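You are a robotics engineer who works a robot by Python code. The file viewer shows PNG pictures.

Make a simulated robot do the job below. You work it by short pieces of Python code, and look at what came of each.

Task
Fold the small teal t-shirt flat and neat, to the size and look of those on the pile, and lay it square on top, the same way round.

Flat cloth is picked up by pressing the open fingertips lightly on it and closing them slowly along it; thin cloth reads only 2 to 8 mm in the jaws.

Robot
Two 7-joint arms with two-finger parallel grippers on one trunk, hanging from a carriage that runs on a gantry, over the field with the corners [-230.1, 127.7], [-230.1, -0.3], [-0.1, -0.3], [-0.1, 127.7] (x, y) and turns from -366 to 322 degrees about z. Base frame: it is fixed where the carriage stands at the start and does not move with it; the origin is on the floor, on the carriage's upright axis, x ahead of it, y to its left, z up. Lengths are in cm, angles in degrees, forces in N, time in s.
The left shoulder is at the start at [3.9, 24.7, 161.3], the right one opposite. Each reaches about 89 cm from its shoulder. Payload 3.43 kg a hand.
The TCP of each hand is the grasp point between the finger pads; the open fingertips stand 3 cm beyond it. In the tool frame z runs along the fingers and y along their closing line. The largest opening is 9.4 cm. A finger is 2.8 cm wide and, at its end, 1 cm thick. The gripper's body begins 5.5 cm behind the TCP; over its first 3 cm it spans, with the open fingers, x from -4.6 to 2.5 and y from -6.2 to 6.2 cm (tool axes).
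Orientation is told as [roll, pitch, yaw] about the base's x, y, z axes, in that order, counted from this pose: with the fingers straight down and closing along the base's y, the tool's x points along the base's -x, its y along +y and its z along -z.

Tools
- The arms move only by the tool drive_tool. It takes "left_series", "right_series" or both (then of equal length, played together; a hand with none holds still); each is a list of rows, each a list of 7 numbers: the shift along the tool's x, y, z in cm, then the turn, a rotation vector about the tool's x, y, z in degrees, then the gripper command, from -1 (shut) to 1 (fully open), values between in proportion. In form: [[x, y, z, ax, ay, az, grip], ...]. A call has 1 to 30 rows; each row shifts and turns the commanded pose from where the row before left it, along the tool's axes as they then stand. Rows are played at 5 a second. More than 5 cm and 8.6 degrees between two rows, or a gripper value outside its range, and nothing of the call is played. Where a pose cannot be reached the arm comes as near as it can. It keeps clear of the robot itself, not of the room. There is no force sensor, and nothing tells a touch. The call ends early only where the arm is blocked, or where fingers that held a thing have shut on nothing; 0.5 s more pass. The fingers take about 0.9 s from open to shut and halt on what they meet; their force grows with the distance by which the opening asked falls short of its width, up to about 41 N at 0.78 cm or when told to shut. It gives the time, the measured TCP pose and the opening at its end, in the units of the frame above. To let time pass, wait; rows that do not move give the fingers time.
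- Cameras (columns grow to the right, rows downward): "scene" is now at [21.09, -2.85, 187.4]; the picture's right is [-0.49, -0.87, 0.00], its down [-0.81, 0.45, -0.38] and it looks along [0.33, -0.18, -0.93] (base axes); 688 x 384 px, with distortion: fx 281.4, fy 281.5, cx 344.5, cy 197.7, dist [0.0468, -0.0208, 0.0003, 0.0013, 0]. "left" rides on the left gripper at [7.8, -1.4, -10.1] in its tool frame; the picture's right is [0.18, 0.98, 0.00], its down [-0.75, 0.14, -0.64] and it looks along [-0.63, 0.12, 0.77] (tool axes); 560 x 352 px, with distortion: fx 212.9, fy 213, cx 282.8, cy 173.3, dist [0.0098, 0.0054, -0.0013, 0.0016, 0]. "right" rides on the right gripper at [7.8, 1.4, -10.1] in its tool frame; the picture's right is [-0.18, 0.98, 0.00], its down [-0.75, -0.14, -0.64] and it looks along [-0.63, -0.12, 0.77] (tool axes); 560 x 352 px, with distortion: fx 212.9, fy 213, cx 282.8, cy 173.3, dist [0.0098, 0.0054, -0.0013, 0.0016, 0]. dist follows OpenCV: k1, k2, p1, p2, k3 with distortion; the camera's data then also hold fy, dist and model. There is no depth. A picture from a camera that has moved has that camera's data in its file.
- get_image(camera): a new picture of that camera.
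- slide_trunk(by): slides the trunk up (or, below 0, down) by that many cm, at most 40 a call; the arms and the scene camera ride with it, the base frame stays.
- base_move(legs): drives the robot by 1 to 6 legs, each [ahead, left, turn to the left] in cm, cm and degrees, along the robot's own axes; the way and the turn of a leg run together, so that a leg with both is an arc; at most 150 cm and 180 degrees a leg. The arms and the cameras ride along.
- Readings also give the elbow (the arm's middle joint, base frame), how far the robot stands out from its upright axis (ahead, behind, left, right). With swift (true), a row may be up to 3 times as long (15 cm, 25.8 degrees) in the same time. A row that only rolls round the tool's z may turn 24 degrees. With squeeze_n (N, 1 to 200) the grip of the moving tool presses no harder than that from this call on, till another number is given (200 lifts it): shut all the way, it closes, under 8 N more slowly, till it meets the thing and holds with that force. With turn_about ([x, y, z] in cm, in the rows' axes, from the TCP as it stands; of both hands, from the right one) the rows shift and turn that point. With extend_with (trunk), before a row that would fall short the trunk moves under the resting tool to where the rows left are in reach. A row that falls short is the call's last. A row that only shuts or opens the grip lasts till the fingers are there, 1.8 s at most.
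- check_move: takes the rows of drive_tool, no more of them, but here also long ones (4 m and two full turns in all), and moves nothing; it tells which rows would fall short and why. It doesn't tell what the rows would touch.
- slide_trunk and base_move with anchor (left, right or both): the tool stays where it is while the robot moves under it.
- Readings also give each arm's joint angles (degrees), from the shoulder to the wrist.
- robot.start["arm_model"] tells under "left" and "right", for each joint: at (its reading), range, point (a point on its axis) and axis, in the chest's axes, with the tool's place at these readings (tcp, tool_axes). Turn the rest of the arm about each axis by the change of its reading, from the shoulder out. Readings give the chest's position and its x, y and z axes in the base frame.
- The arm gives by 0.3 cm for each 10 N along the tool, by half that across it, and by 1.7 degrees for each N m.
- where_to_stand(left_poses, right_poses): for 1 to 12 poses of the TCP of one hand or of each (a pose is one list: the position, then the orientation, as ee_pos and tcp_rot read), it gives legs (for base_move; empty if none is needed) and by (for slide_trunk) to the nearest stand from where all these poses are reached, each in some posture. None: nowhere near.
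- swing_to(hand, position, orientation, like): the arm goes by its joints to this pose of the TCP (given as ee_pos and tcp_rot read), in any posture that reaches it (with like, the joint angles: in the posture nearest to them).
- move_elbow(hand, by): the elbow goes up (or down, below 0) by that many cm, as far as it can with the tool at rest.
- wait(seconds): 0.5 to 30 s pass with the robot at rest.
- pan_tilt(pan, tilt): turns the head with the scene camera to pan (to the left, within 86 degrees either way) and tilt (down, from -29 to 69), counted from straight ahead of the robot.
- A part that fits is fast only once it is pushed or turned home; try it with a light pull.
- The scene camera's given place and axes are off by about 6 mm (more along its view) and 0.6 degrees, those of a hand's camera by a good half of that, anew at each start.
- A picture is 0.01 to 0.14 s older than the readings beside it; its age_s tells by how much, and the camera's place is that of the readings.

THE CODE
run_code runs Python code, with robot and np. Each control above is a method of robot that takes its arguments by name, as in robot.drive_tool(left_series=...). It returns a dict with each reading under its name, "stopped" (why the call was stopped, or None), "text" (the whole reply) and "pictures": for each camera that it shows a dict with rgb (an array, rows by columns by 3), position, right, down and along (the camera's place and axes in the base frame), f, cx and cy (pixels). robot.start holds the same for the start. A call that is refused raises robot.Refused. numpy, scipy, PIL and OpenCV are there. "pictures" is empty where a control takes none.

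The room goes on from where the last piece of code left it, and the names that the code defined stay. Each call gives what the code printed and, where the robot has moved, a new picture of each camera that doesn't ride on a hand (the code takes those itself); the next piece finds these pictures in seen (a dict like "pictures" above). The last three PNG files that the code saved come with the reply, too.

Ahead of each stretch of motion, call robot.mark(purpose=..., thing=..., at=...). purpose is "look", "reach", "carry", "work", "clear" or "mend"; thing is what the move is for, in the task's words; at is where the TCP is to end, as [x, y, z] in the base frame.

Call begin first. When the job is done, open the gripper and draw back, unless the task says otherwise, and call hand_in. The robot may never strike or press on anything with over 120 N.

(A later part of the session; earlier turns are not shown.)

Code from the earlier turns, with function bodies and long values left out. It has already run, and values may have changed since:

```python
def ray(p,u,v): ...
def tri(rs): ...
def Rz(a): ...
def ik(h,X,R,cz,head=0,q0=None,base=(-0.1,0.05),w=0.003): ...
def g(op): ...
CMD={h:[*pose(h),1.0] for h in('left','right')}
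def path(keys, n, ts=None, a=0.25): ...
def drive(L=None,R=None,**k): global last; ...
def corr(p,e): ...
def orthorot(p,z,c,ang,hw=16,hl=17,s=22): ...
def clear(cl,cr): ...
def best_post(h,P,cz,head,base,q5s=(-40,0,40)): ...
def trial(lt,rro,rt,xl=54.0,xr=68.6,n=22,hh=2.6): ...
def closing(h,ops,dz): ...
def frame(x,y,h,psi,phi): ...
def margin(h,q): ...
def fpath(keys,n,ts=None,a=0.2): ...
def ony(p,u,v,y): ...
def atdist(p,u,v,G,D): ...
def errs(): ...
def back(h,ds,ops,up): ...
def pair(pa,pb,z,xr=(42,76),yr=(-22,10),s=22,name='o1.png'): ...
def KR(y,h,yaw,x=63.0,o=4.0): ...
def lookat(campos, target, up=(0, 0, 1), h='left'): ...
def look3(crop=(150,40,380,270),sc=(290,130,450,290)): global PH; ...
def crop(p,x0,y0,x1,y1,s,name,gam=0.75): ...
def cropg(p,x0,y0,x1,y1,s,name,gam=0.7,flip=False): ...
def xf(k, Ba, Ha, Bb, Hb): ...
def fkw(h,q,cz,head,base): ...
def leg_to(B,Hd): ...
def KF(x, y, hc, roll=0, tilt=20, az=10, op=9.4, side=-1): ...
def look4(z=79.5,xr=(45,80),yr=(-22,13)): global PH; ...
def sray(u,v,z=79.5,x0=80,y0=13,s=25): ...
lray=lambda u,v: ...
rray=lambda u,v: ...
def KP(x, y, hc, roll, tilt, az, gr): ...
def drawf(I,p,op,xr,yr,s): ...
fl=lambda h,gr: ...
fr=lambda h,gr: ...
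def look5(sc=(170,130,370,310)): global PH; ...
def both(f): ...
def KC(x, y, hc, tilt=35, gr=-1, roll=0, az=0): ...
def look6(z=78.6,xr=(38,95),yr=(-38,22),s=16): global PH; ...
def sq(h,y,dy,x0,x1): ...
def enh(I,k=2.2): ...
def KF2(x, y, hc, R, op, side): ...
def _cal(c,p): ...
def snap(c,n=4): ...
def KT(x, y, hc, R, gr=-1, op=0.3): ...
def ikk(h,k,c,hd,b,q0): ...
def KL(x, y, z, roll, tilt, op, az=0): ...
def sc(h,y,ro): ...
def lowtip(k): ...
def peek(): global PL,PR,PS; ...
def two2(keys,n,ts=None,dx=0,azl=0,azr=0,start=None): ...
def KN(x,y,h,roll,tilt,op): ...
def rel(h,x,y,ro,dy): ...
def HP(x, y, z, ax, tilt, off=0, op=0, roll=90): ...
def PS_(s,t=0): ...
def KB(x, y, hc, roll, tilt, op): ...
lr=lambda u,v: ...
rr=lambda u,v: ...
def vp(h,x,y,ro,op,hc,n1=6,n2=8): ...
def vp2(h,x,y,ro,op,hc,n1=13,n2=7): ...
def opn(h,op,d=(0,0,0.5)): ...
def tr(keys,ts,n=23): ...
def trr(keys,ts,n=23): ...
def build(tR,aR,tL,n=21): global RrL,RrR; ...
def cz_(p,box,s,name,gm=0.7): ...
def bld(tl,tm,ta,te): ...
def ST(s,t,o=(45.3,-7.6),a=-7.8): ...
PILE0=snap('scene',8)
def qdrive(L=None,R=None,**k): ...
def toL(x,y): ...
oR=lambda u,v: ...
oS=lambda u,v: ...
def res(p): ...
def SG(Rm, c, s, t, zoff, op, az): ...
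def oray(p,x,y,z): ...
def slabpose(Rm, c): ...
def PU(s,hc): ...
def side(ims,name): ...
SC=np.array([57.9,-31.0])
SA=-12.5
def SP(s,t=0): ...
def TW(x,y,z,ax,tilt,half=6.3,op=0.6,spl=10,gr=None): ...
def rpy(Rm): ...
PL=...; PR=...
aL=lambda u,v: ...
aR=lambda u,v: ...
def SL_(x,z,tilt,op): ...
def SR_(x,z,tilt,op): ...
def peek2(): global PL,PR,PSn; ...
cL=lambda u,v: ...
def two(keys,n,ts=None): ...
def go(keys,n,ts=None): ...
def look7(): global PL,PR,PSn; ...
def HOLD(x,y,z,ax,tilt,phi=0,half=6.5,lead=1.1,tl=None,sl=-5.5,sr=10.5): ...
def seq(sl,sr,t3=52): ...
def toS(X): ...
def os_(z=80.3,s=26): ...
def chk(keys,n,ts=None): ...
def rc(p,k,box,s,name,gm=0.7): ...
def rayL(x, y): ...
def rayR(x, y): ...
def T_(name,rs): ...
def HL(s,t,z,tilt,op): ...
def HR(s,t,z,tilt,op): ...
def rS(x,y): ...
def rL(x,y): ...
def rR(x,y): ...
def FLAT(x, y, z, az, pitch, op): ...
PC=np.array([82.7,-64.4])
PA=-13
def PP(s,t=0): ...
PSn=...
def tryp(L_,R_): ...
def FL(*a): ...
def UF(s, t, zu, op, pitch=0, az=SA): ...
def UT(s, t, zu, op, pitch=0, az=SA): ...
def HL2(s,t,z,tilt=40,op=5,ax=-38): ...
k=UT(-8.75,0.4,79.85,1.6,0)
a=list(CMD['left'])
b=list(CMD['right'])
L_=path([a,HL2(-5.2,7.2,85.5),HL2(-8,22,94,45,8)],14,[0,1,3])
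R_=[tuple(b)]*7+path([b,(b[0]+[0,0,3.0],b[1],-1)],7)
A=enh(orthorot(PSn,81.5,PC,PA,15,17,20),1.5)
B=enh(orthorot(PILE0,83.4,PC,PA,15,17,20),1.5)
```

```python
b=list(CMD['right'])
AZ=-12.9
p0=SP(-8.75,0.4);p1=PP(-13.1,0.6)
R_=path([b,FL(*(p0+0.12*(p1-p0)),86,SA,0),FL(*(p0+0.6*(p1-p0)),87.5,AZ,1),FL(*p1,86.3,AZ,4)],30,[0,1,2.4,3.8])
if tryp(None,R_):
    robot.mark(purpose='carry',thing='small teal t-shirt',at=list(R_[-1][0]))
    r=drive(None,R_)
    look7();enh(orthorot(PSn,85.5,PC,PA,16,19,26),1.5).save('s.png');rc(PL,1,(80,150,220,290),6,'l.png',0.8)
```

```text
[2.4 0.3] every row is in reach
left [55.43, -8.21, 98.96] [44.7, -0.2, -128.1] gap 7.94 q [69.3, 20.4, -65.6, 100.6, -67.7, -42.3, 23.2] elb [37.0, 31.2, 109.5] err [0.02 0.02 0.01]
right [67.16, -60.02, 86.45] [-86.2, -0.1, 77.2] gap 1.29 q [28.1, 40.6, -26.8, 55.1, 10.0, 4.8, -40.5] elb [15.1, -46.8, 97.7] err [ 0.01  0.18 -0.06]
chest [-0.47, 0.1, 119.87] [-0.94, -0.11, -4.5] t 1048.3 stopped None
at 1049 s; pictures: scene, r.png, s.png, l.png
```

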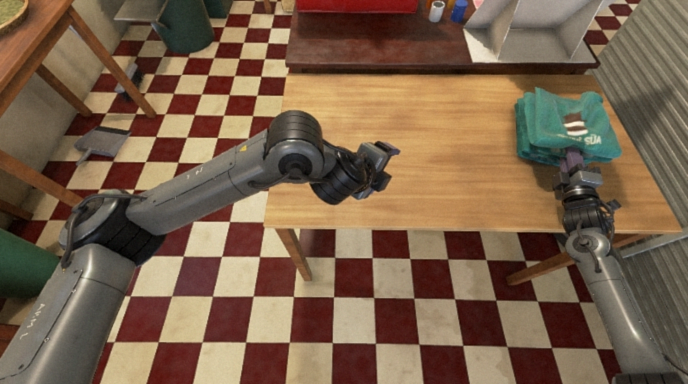

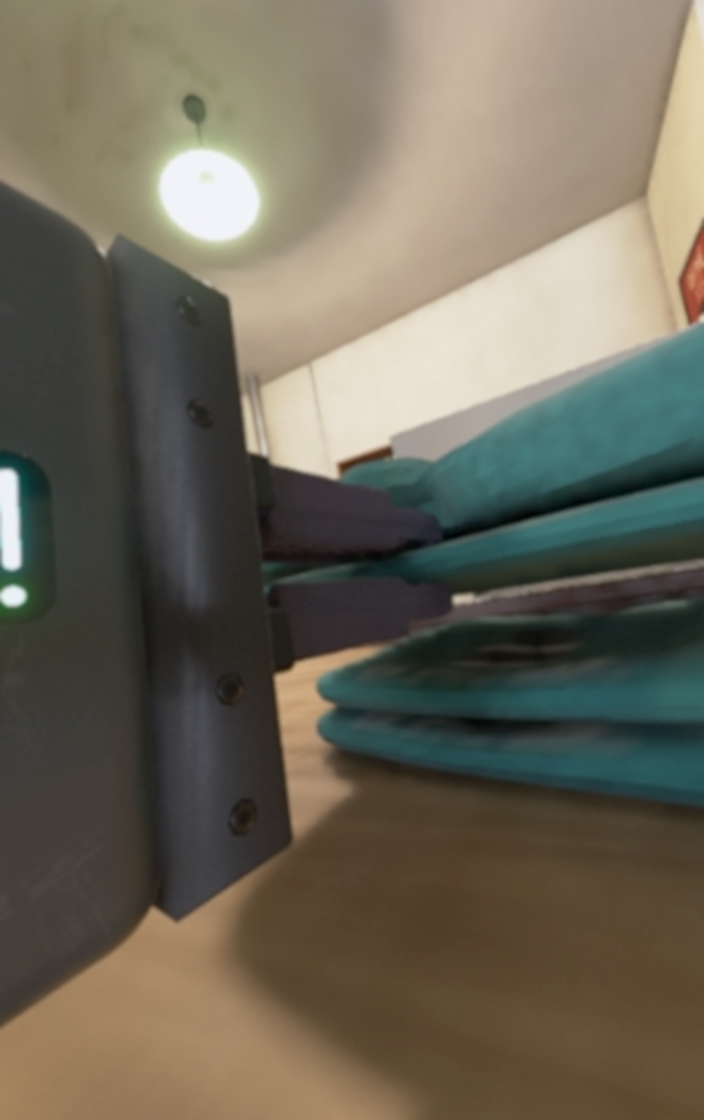

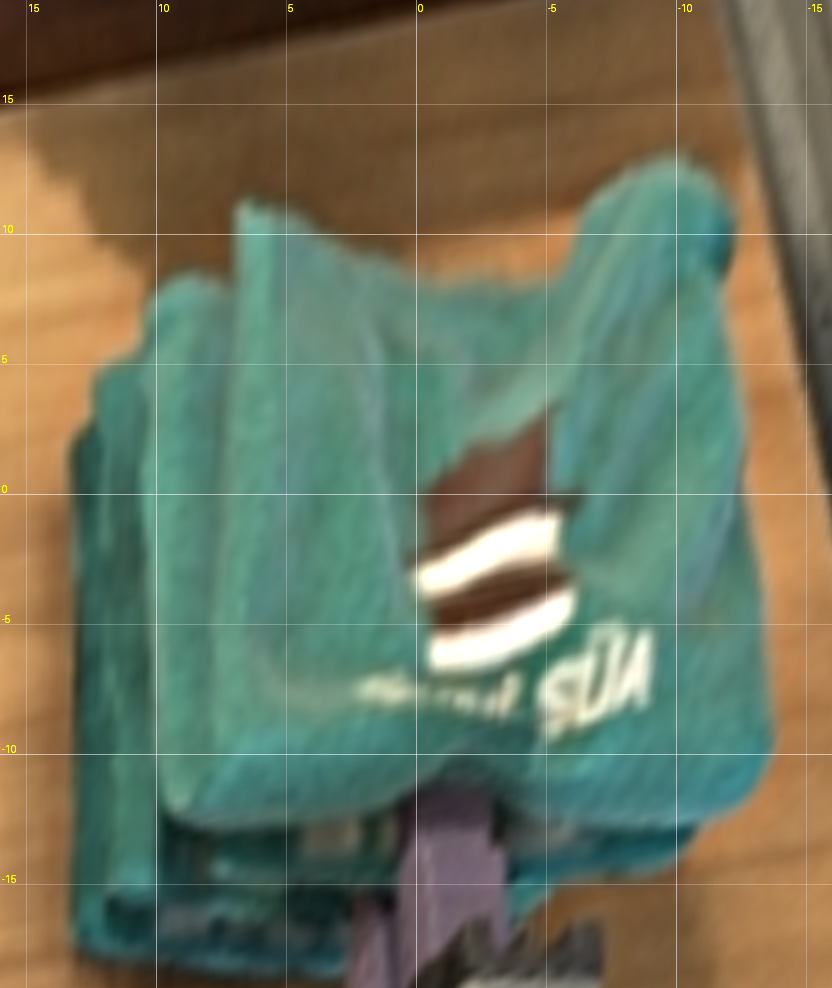

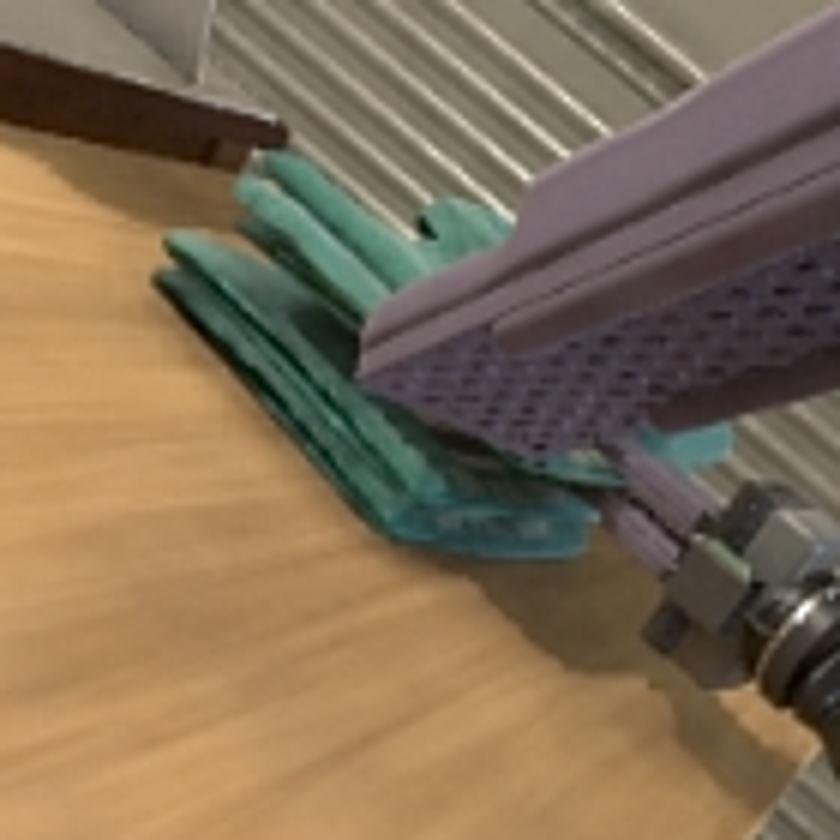

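```python
b=list(CMD['right'])
p1=PP(-13.1,0.45)
k=FL(*p1,84.5,AZ,5)
R_=path([b,k],9)
k2=FLAT(*p1,84.3,AZ,5,6.0)
R_+=path([(k[0],k[1],g(1.6)),k2],14)
if tryp(None,R_):
    robot.mark(purpose='carry',thing='small teal t-shirt',at=list(R_[-1][0]))
    r=drive(None,R_)
    look7();enh(orthorot(PSn,84.0,PC,PA,16,19,26),1.5).save('s.png');rc(PL,1,(80,150,220,290),6,'l.png',0.8)
```

```text
[0.2 0.1] every row is in reach
left [55.45, -8.22, 98.96] [44.8, -0.2, -128.1] gap 7.94 q [69.3, 20.5, -65.6, 100.6, -67.7, -42.3, 23.2] elb [37.0, 31.2, 109.5] err [0.04 0.01 0.01]
right [67.19, -60.23, 84.52] [-85.0, 0.1, 77.2] gap 5.97 q [29.2, 39.2, -27.5, 51.1, 9.7, 6.6, -41.0] elb [15.8, -46.2, 97.5] err [ 0.07  0.12 -0.04]
chest [-0.45, 0.09, 119.87] [-0.94, -0.11, -4.5] t 1053.8 stopped None
at 1054 s; pictures: scene, r.png, s.png, l.png
```

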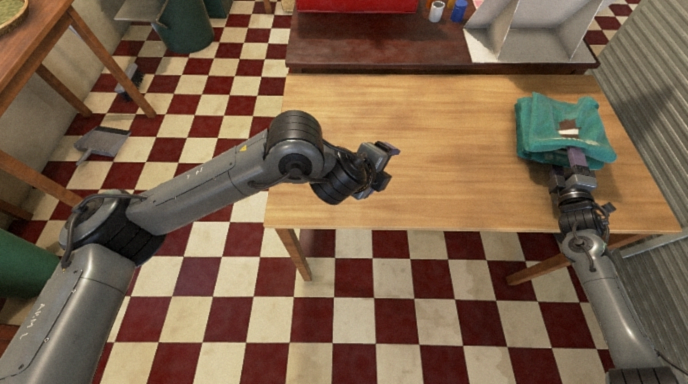

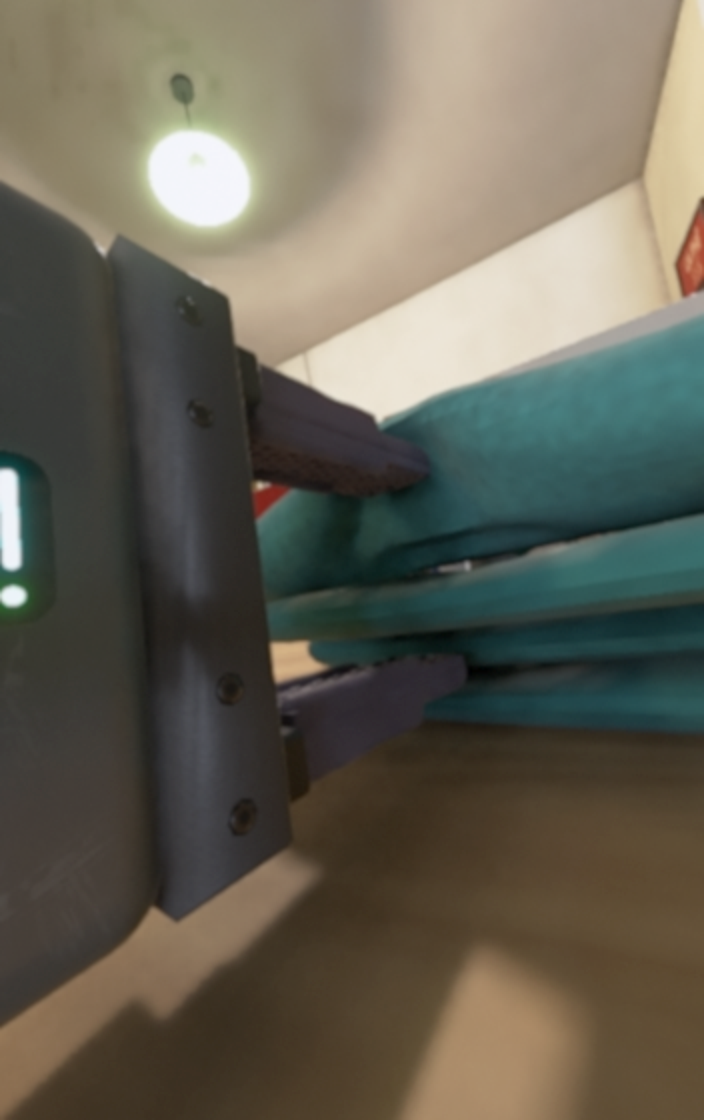

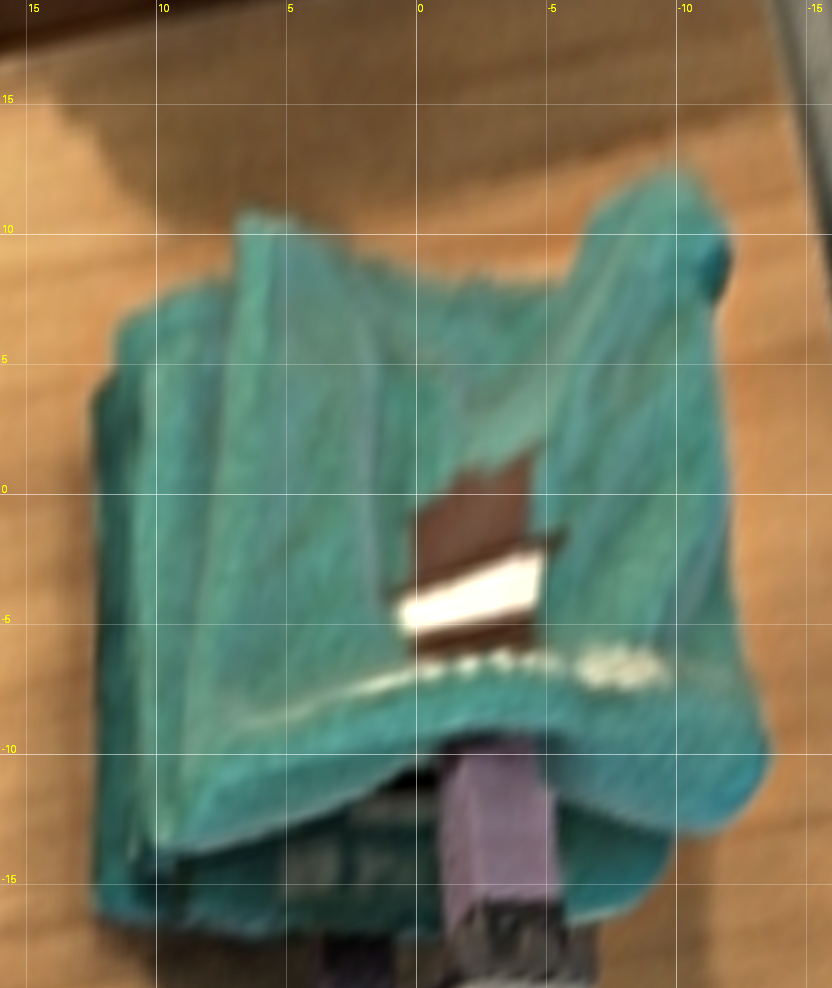

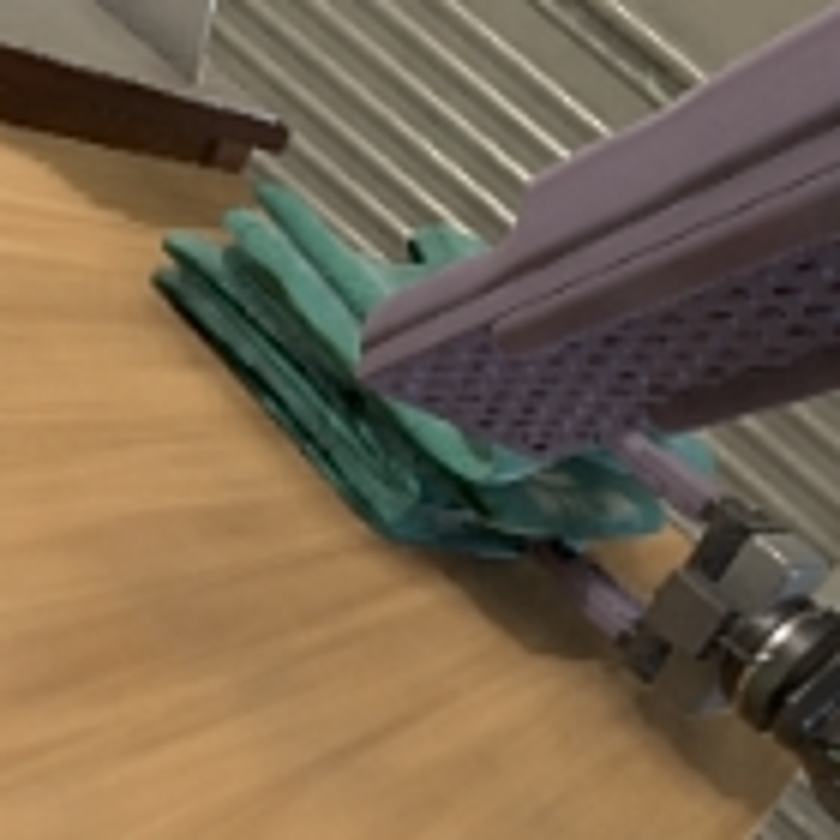

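```python
b=list(CMD['right'])
R_=path([b,FLAT(*PP(-17.5,0.3),84.2,AZ,5,6.0)],12)
if tryp(None,R_):
    robot.mark(purpose='clear',thing='small teal t-shirt',at=list(R_[-1][0]))
    r=drive(None,R_)
    look7();enh(orthorot(PSn,84.0,PC,PA,16,19,26),1.5).save('s.png');rc(PL,1,(80,150,220,290),6,'l.png',0.8)
```

```text
[0.4 0. ] every row is in reach
left [55.45, -8.23, 98.97] [44.8, -0.2, -128.1] gap 7.94 q [69.3, 20.5, -65.6, 100.6, -67.7, -42.3, 23.1] elb [37.0, 31.2, 109.5] err [ 0.04 -0.    0.02]
right [62.84, -59.42, 84.42] [-85.0, 0.1, 77.2] gap 5.97 q [18.4, 44.2, -24.7, 64.6, 13.1, 2.0, -38.8] elb [10.69, -48.2, 96.9] err [ 0.04  0.08 -0.04]
chest [-0.45, 0.08, 119.87] [-0.94, -0.11, -4.5] t 1056.6 stopped None
at 1057 s; pictures: scene, r.png, s.png, l.png
```

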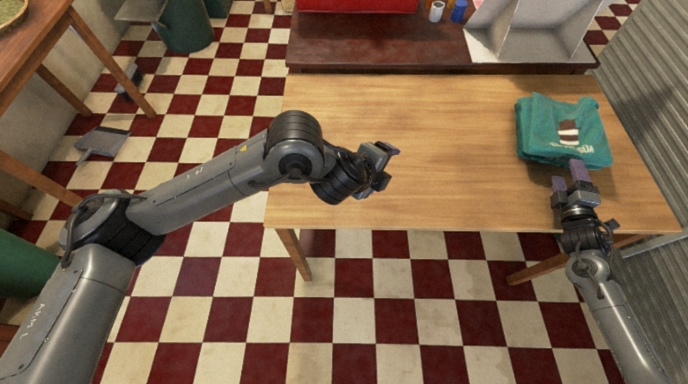

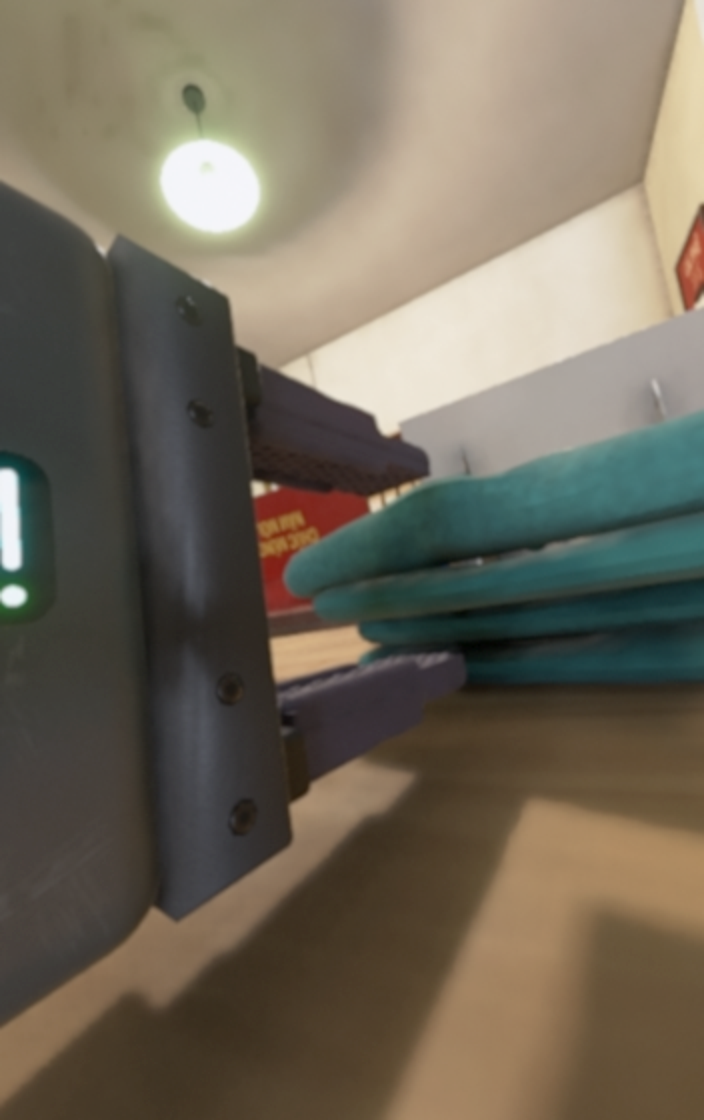

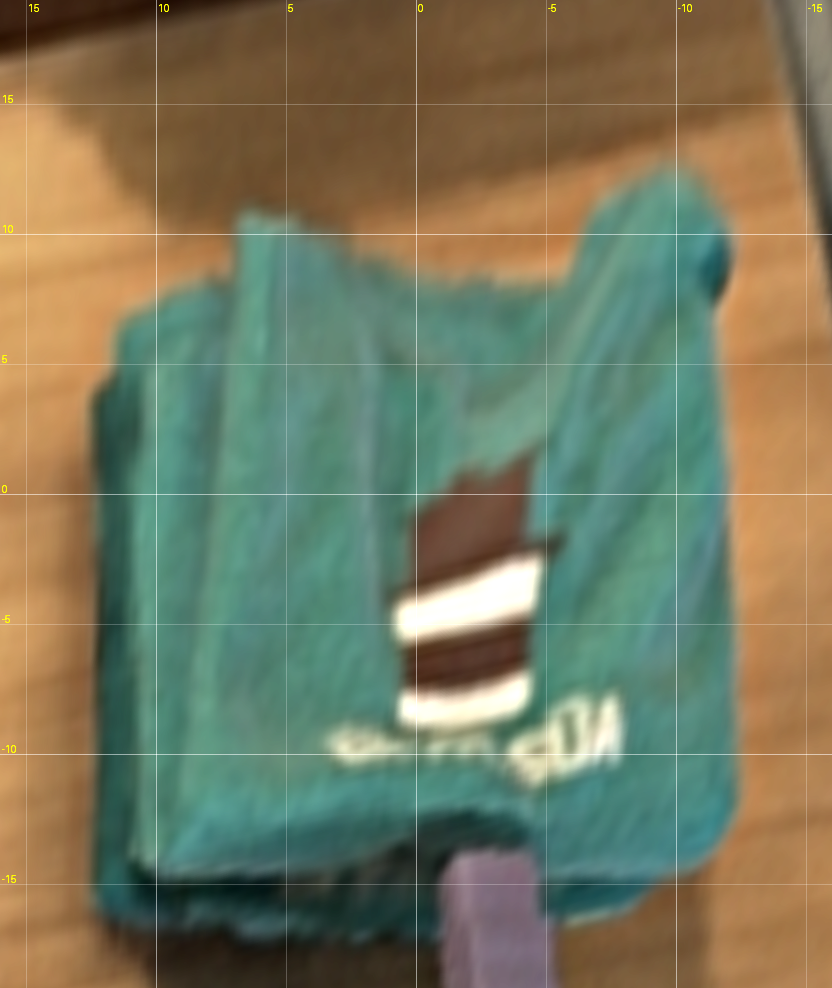

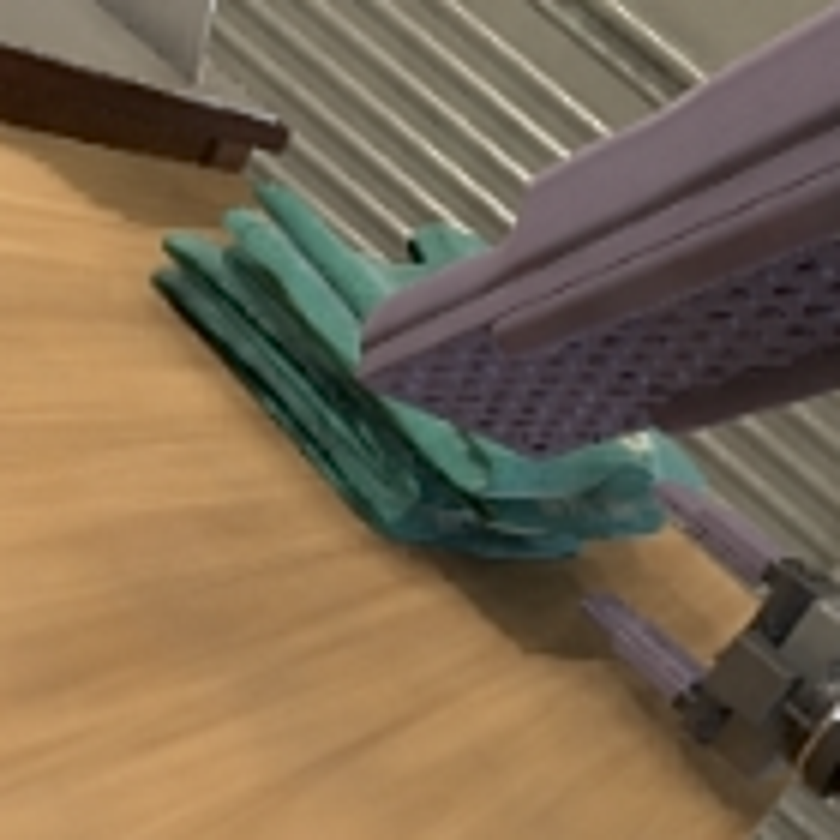

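```python
def LT(s,t,zl,op,pitch=5,az=AZ):  # inner corner of the lower fingertip at pile point (s,t,zl)
    X,R,gr=FLAT(*PP(s,t),zl,az,pitch,op);up=R[:,1]*np.sign(R[2,1])
    return (X+up*op/2,R,gr)
b=list(CMD['right'])
R_=path([b,LT(-16.6,0.2,83.05,6),LT(-15.4,0.2,83.05,6),LT(-12.4,0.2,83.05,6)],20,[0,1.2,1.9,4.5])
if tryp(None,R_):
    robot.mark(purpose='work',thing='top shirt of the pile with the folded t-shirt on it',at=list(R_[-1][0]))
    r=drive(None,R_)
    look7();enh(orthorot(PSn,84.0,PC,PA,16,19,26),1.5).save('s.png');rc(PL,1,(80,150,220,290),6,'l.png',0.8)
```

```text
[0.5 0. ] every row is in reach
left [55.44, -8.22, 98.96] [44.8, -0.2, -128.1] gap 7.94 q [69.3, 20.4, -65.6, 100.6, -67.7, -42.3, 23.2] elb [37.0, 31.2, 109.5] err [0.03 0.01 0.01]
right [68.06, -60.62, 86.28] [-85.0, 0.1, 77.2] gap 5.97 q [30.9, 39.9, -27.3, 51.6, 7.9, 5.3, -41.0] elb [16.3, -46.51, 98.2] err [ 0.06  0.19 -0.02]
chest [-0.45, 0.09, 119.87] [-0.94, -0.11, -4.5] t 1060.7 stopped None
at 1061 s; pictures: scene, r.png, s.png, l.png
```

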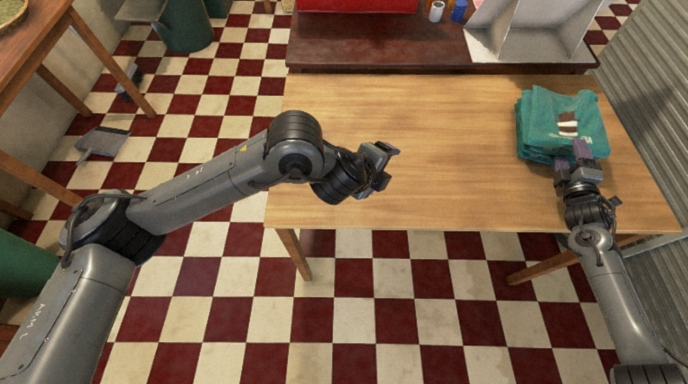

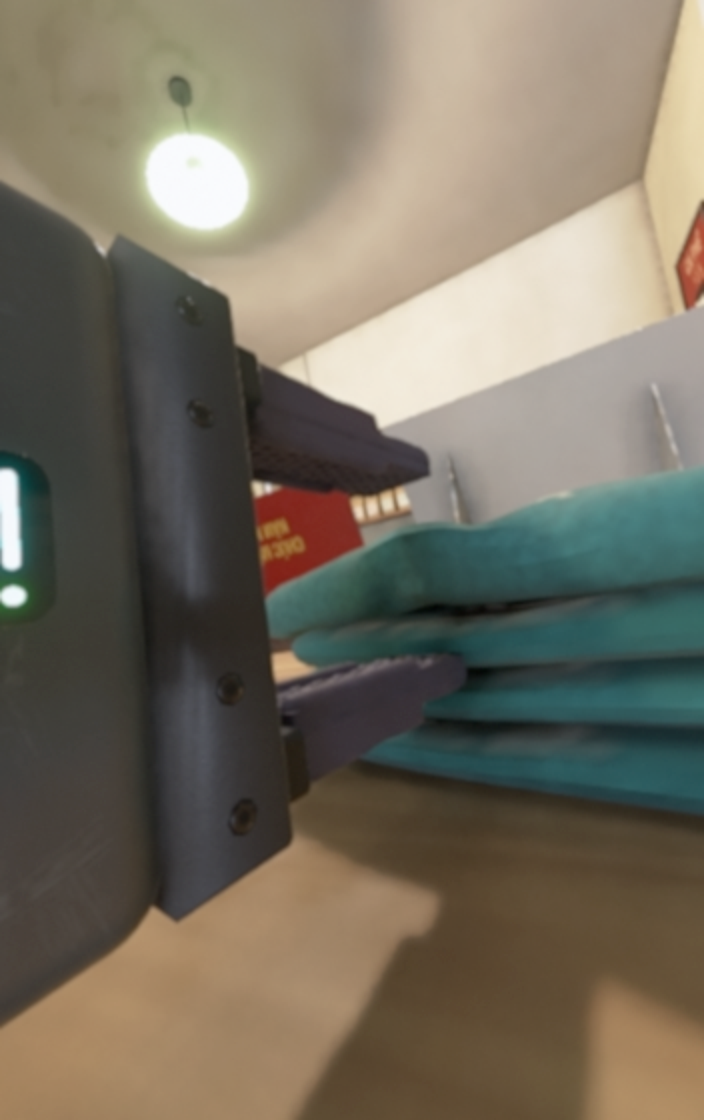

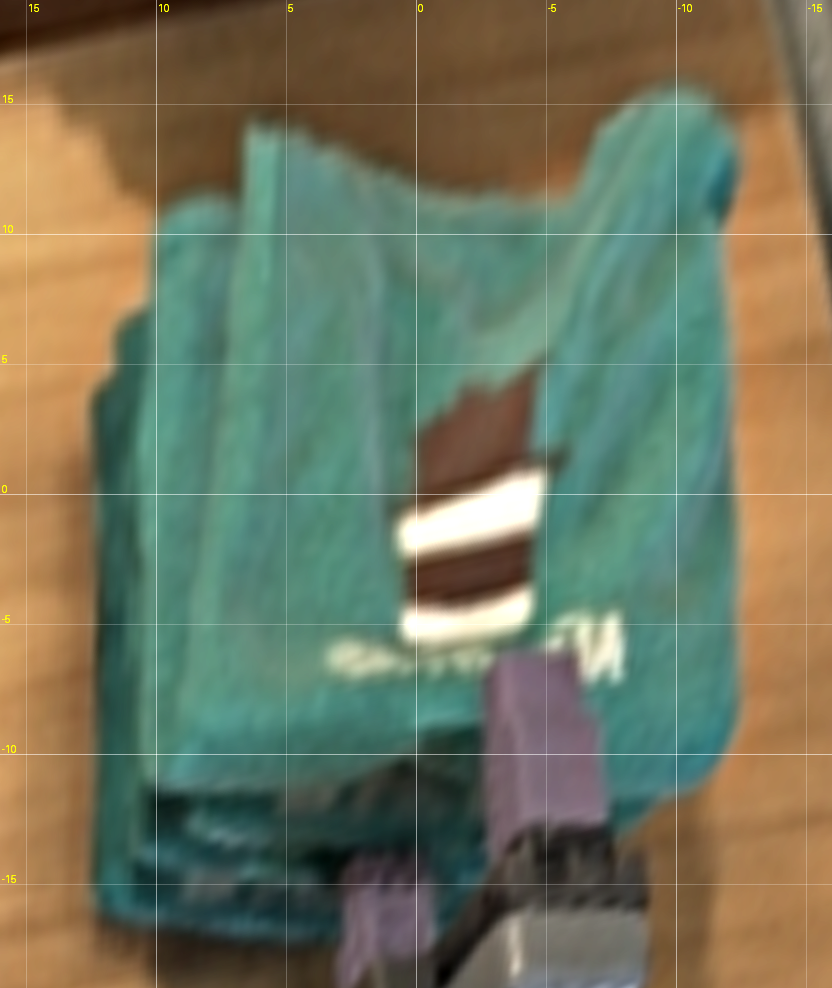

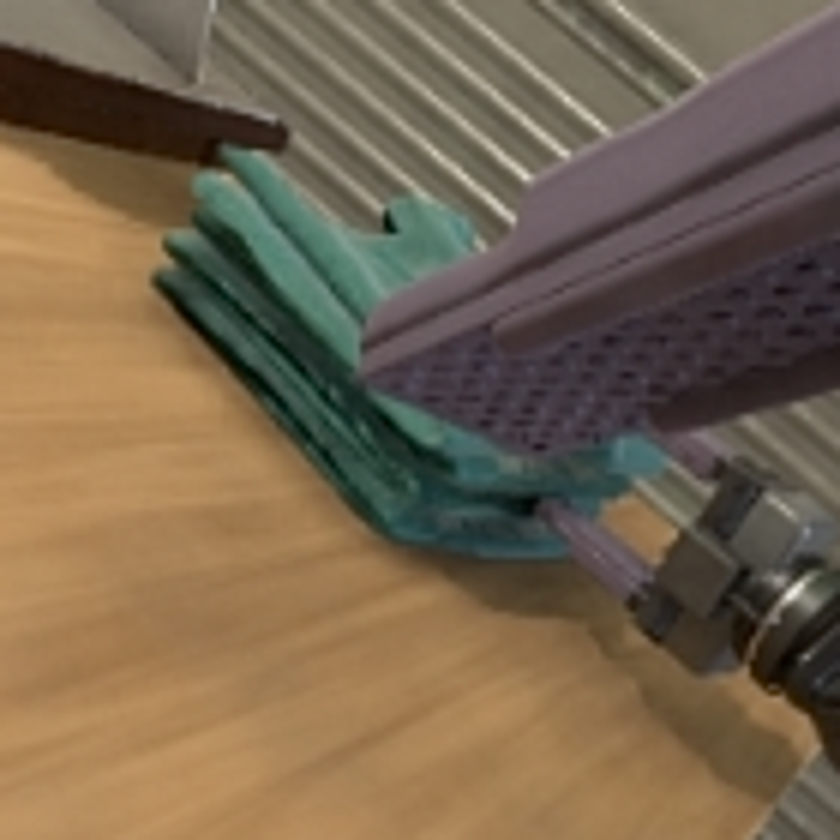

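```python
b=list(CMD['right'])
R_=path([b,LT(-15.5,0.2,83.5,6,7),LT(-17,-1,90,7,22),LT(-12,-2,95,8,42)],16,[0,1,2.2,3.5])
if tryp(None,R_):
    robot.mark(purpose='clear',thing='small teal t-shirt',at=list(R_[-1][0]))
    r=drive(None,R_)
    PR_a=PR
    look7();enh(orthorot(PSn,85.5,PC,PA,16,19,26),1.5).save('s.png');rc(PL,1,(80,150,220,290),6,'l.png',0.8)
```

```text
[2.1 4.2] every row is in reach
left [55.41, -8.22, 98.95] [44.7, -0.2, -128.1] gap 7.94 q [69.3, 20.4, -65.6, 100.6, -67.7, -42.3, 23.2] elb [37.0, 31.2, 109.5] err [0.   0.01 0.  ]
right [71.07, -63.55, 99.97] [-47.9, 0.2, 77.2] gap 7.98 q [68.7, 42.2, -29.6, 35.2, -47.3, -28.4, -38.0] elb [25.4, -48.2, 112.9] err [ 0.08  0.2  -0.01]
chest [-0.47, 0.1, 119.87] [-0.94, -0.11, -4.5] t 1064.5 stopped None
at 1064 s; pictures: scene, r.png, s.png, l.png
```

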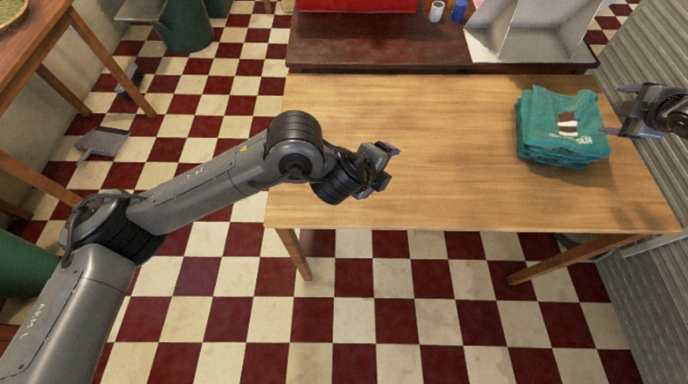

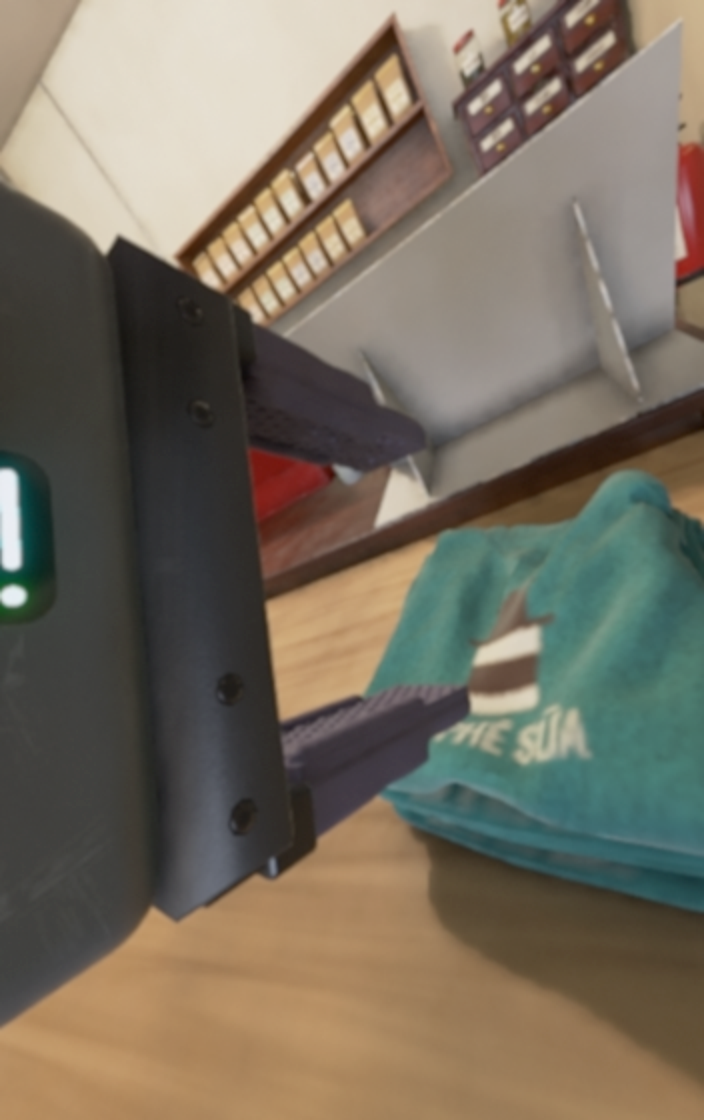

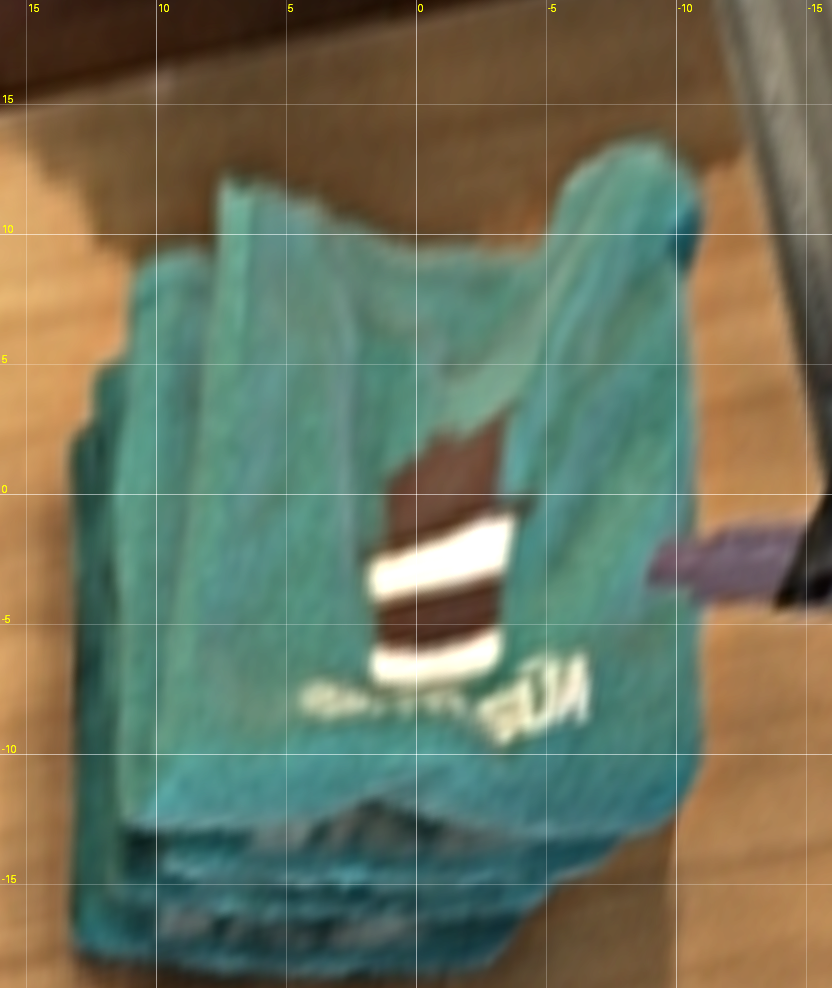

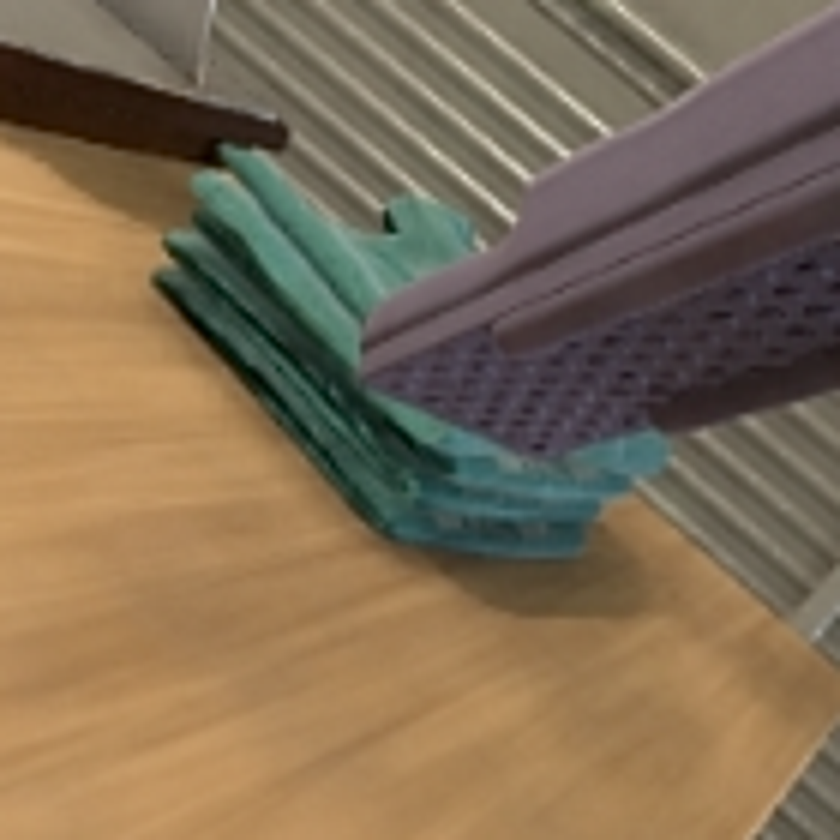

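```python
rc(PR,-1,(172,220,352,470),5,'r.png',0.7);cz_(PSn,(505,75,620,180),9,'s.png',0.9)
print(PR['position'],PSn['position'],PL['position'])
```

```text
[ 60.87250582 -69.526937   105.73806193] [ 22.01056218  -1.0735614  148.03669222] [ 53.9108922    3.06221411 104.84631237]
at 1064 s; pictures: r.png, s.png
```

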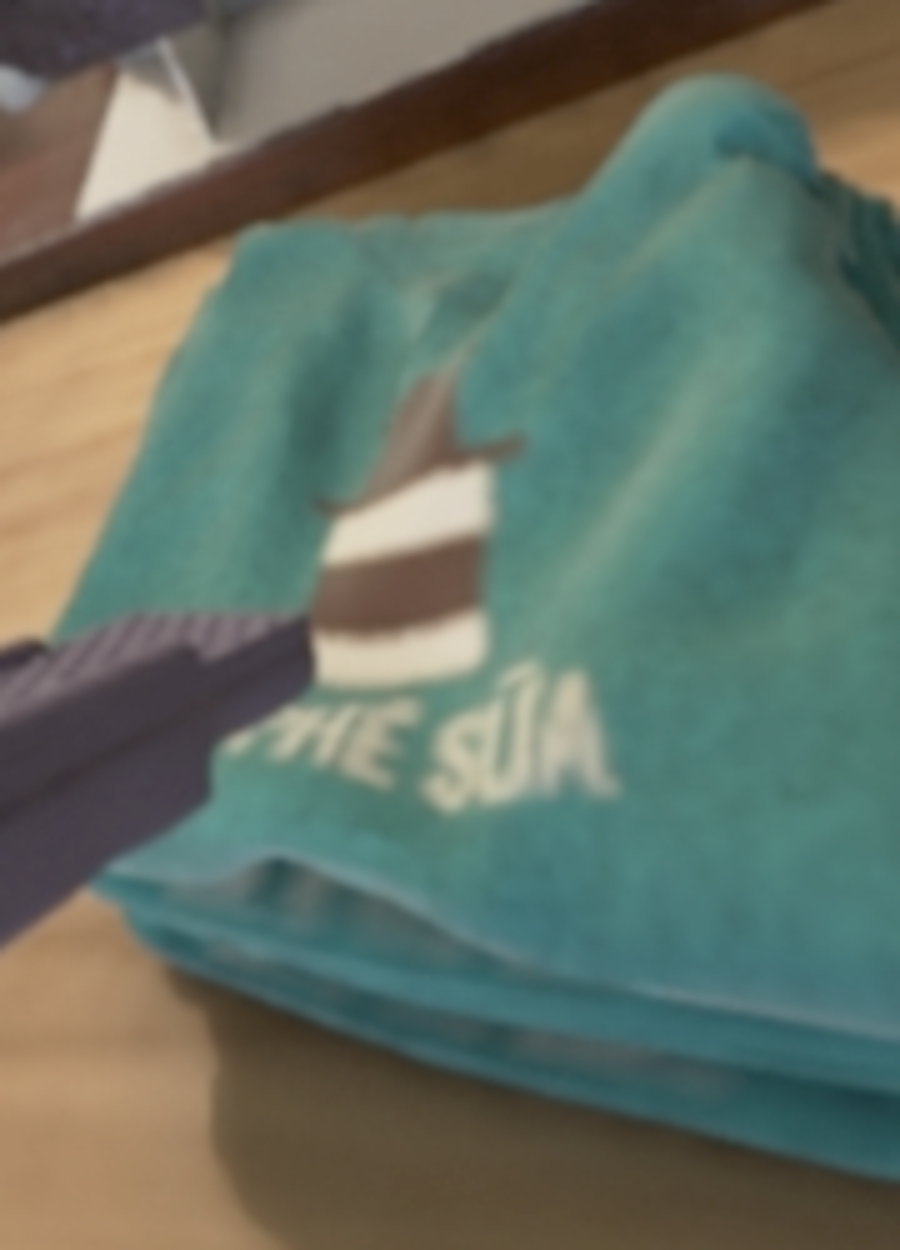

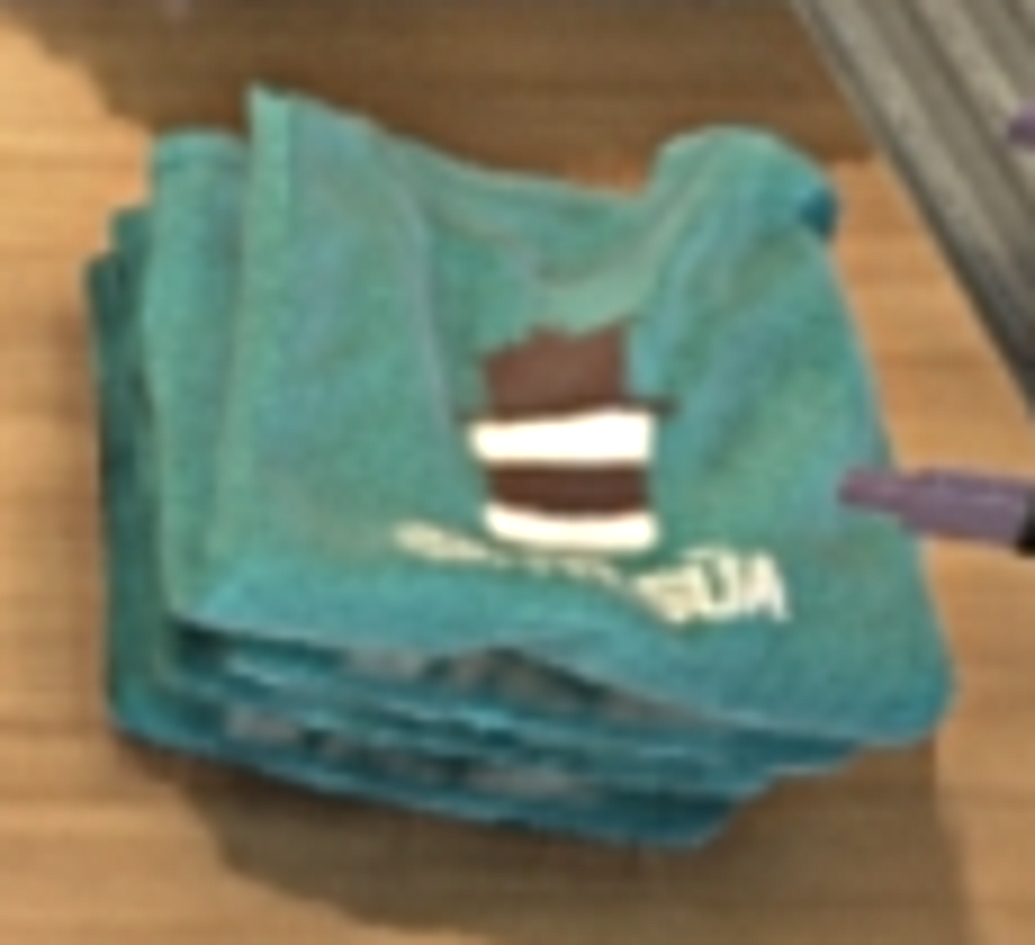

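```python
def toP(X): return (Rz(-PA)[:2,:2]@(np.array(X)[:2]-PC)).round(1)
def TP(name,rs):
    X,e=tri(rs);print(name,toP(X),'h',round(X[2]-83.6,1),e)
def rS(x,y): return ray(PSn,505+x/9-0.5,75+y/9-0.5)
def rL(x,y): return rayL(80+x/6-0.5,150+y/6-0.5)
def rR(x,y): return rayR(172+x/5-0.5,220+y/5-0.5)
TP('A foot',[rS(787,617),rR(620,797)])
TP('S foot',[rS(678,622),rR(450,810)])
TP('cup bottom right',[rS(655,540),rR(487,668)])
TP('cup bottom left',[rS(488,528),rR(316,683)])
TP('white top right',[rS(652,413),rR(492,463)])
TP('white top left',[rS(472,425),rR(330,522)])
TP('left shoulder',[rS(255,88),rR(240,235),rL(222,150)])
TP('right shoulder top',[rS(735,125),rR(715,72)])
TP('right shoulder top L',[rL(420,195),rR(715,72)])
TP('right notch',[rS(815,215),rR(730,150)])
TP('arch',[rS(497,648),rR(275,855)])
TP('left fold corner',[rS(180,620),rR(95,880),rL(455,468)])
TP('right fold corner',[rS(950,690),rL(668,455)])
TP('hem left',[rS(155,140),rL(195,180)])
TP('2nd slab far left',[rS(115,218),rL(165,240)])
TP('1st slab far left',[rS(88,265),rL(152,277)])
```

```text
A foot [-10.5  -4.8] h 3.9 [0.15, 0.15]
S foot [-10.9  -2.1] h 3.5 [0.23, 0.23]
cup bottom right [-7.6 -2.1] h 3.1 [0.05, 0.05]
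cup bottom left [-7.4  2. ] h 2.2 [0.05, 0.05]
white top right [-3.  -2.1] h 4.0 [0.13, 0.13]
white top left [-3.3  2.3] h 2.7 [0.12, 0.12]
left shoulder [10.5  8.5] h 3.0 [0.34, 0.23, 0.31]
right shoulder top [11.3 -6.7] h 3.8 [0.17, 0.17]
right shoulder top L [10.7 -6.8] h 4.3 [0.03, 0.03]
right notch [ 5.4 -7.1] h 5.2 [0.04, 0.04]
arch [-11.5   2. ] h 2.0 [0.27, 0.27]
left fold corner [-11.2   9. ] h -0.5 [0.93, 0.58, 0.59]
right fold corner [-11.4 -10.1] h 2.5 [0.24, 0.24]
hem left [ 9.4 10.5] h 1.3 [0.01, 0.01]
2nd slab far left [10.3  9.7] h -2.7 [0.09, 0.09]
1st slab far left [10.3  9.5] h -4.9 [0.07, 0.07]
at 1064 s; pictures: none, as the robot has not moved
```

```python
def HQ(s,t,z,tilt=35,op=5,ax=-20,off=0): return HP(*PP(s,t),z,ax,tilt,off,op,90)
for head in (-4.5,6,14,20):
  for cz in (112,120):
    out=[]
    for s,t,ti in ((-9,-5,35),(4,-6,35),(12,-7,40),(11,7,40)):
        X,R,_=HQ(s,t,86.2,ti,0.5,-25)
        q,e,a=ik('right',X,R,cz,head,[50,30,-10,50,-10,-40,-60],base=(-0.9,-0.1));out.append((int(q[3]),int(q[5]),round(e,1)))
    print(head,cz,out)
```

```text
-4.5 112 [(10, -53, np.float64(0.8)), (10, -44, np.float64(11.6)), (10, -36, np.float64(17.8)), (10, -38, np.float64(14.5))]
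-4.5 120 [(10, -45, np.float64(1.9)), (10, -39, np.float64(12.9)), (10, -31, np.float64(19.3)), (10, -33, np.float64(15.9))]
6 112 [(32, -60, np.float64(0.0)), (10, -46, np.float64(8.5)), (10, -38, np.float64(14.6)), (10, -40, np.float64(10.9))]
6 120 [(21, -48, np.float64(0.0)), (10, -40, np.float64(9.8)), (10, -33, np.float64(16.1)), (10, -34, np.float64(12.4))]
14 112 [(40, -61, np.float64(0.0)), (10, -48, np.float64(6.7)), (10, -39, np.float64(12.6)), (10, -41, np.float64(8.6))]
14 120 [(33, -49, np.float64(0.0)), (10, -42, np.float64(7.9)), (10, -34, np.float64(14.1)), (10, -35, np.float64(10.0))]
20 112 [(43, -59, np.float64(0.0)), (10, -49, np.float64(5.6)), (10, -40, np.float64(11.4)), (10, -42, np.float64(7.1))]
20 120 [(38, -47, np.float64(0.0)), (10, -43, np.float64(6.8)), (10, -34, np.float64(12.9)), (10, -36, np.float64(8.6))]
at 1064 s; pictures: none, as the robot has not moved
```

```python
def atT(r_,t):
    o,d=r_;n=Rz(PA)[:,1];p=np.r_[PP(0,t),0]
    X=o+d*((p-o)@n)/(d@n);return toP(X),round(X[2]-83.6,1)
PLh=snap('left',12);PL=PLh
rc(PL,1,(100,160,210,260),9,'l.png',0.8)
for x,y in((395,202),(420,195),(450,205),(472,228)):
    print([atT(rL(x,y),t) for t in(-5,-6.5,-8)])
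for x,y in((222,148),(260,150),(300,185),(350,228)):
    print('left',[atT(rL(x,y),t) for t in(8,6,4)])
```

```text
[(array([10.7, -5. ]), np.float64(3.3)), (array([11.9, -6.5]), np.float64(2.9)), (array([13.2, -8. ]), np.float64(2.5))]
[(array([ 9.3, -5. ]), np.float64(4.7)), (array([10.5, -6.5]), np.float64(4.3)), (array([11.7, -8. ]), np.float64(3.9))]
[(array([ 7., -5.]), np.float64(5.5)), (array([ 8.2, -6.5]), np.float64(5.1)), (array([ 9.4, -8. ]), np.float64(4.8))]
[(array([ 4.9, -5. ]), np.float64(5.4)), (array([ 6. , -6.5]), np.float64(5.1)), (array([ 7.1, -8. ]), np.float64(4.7))]
left [(array([11.3,  8. ]), np.float64(2.6)), (array([13.4,  6. ]), np.float64(1.9)), (array([15.6,  4. ]), np.float64(1.2))]
left [(array([8.9, 8. ]), np.float64(4.0)), (array([10.9,  6. ]), np.float64(3.3)), (array([13.,  4.]), np.float64(2.7))]
left [(array([5.5, 8. ]), np.float64(4.2)), (array([7.4, 6. ]), np.float64(3.5)), (array([9.3, 4. ]), np.float64(2.9))]
left [(array([1.4, 8. ]), np.float64(4.4)), (array([3.2, 6. ]), np.float64(3.8)), (array([4.9, 4. ]), np.float64(3.1))]
at 1064 s; pictures: l.png
```

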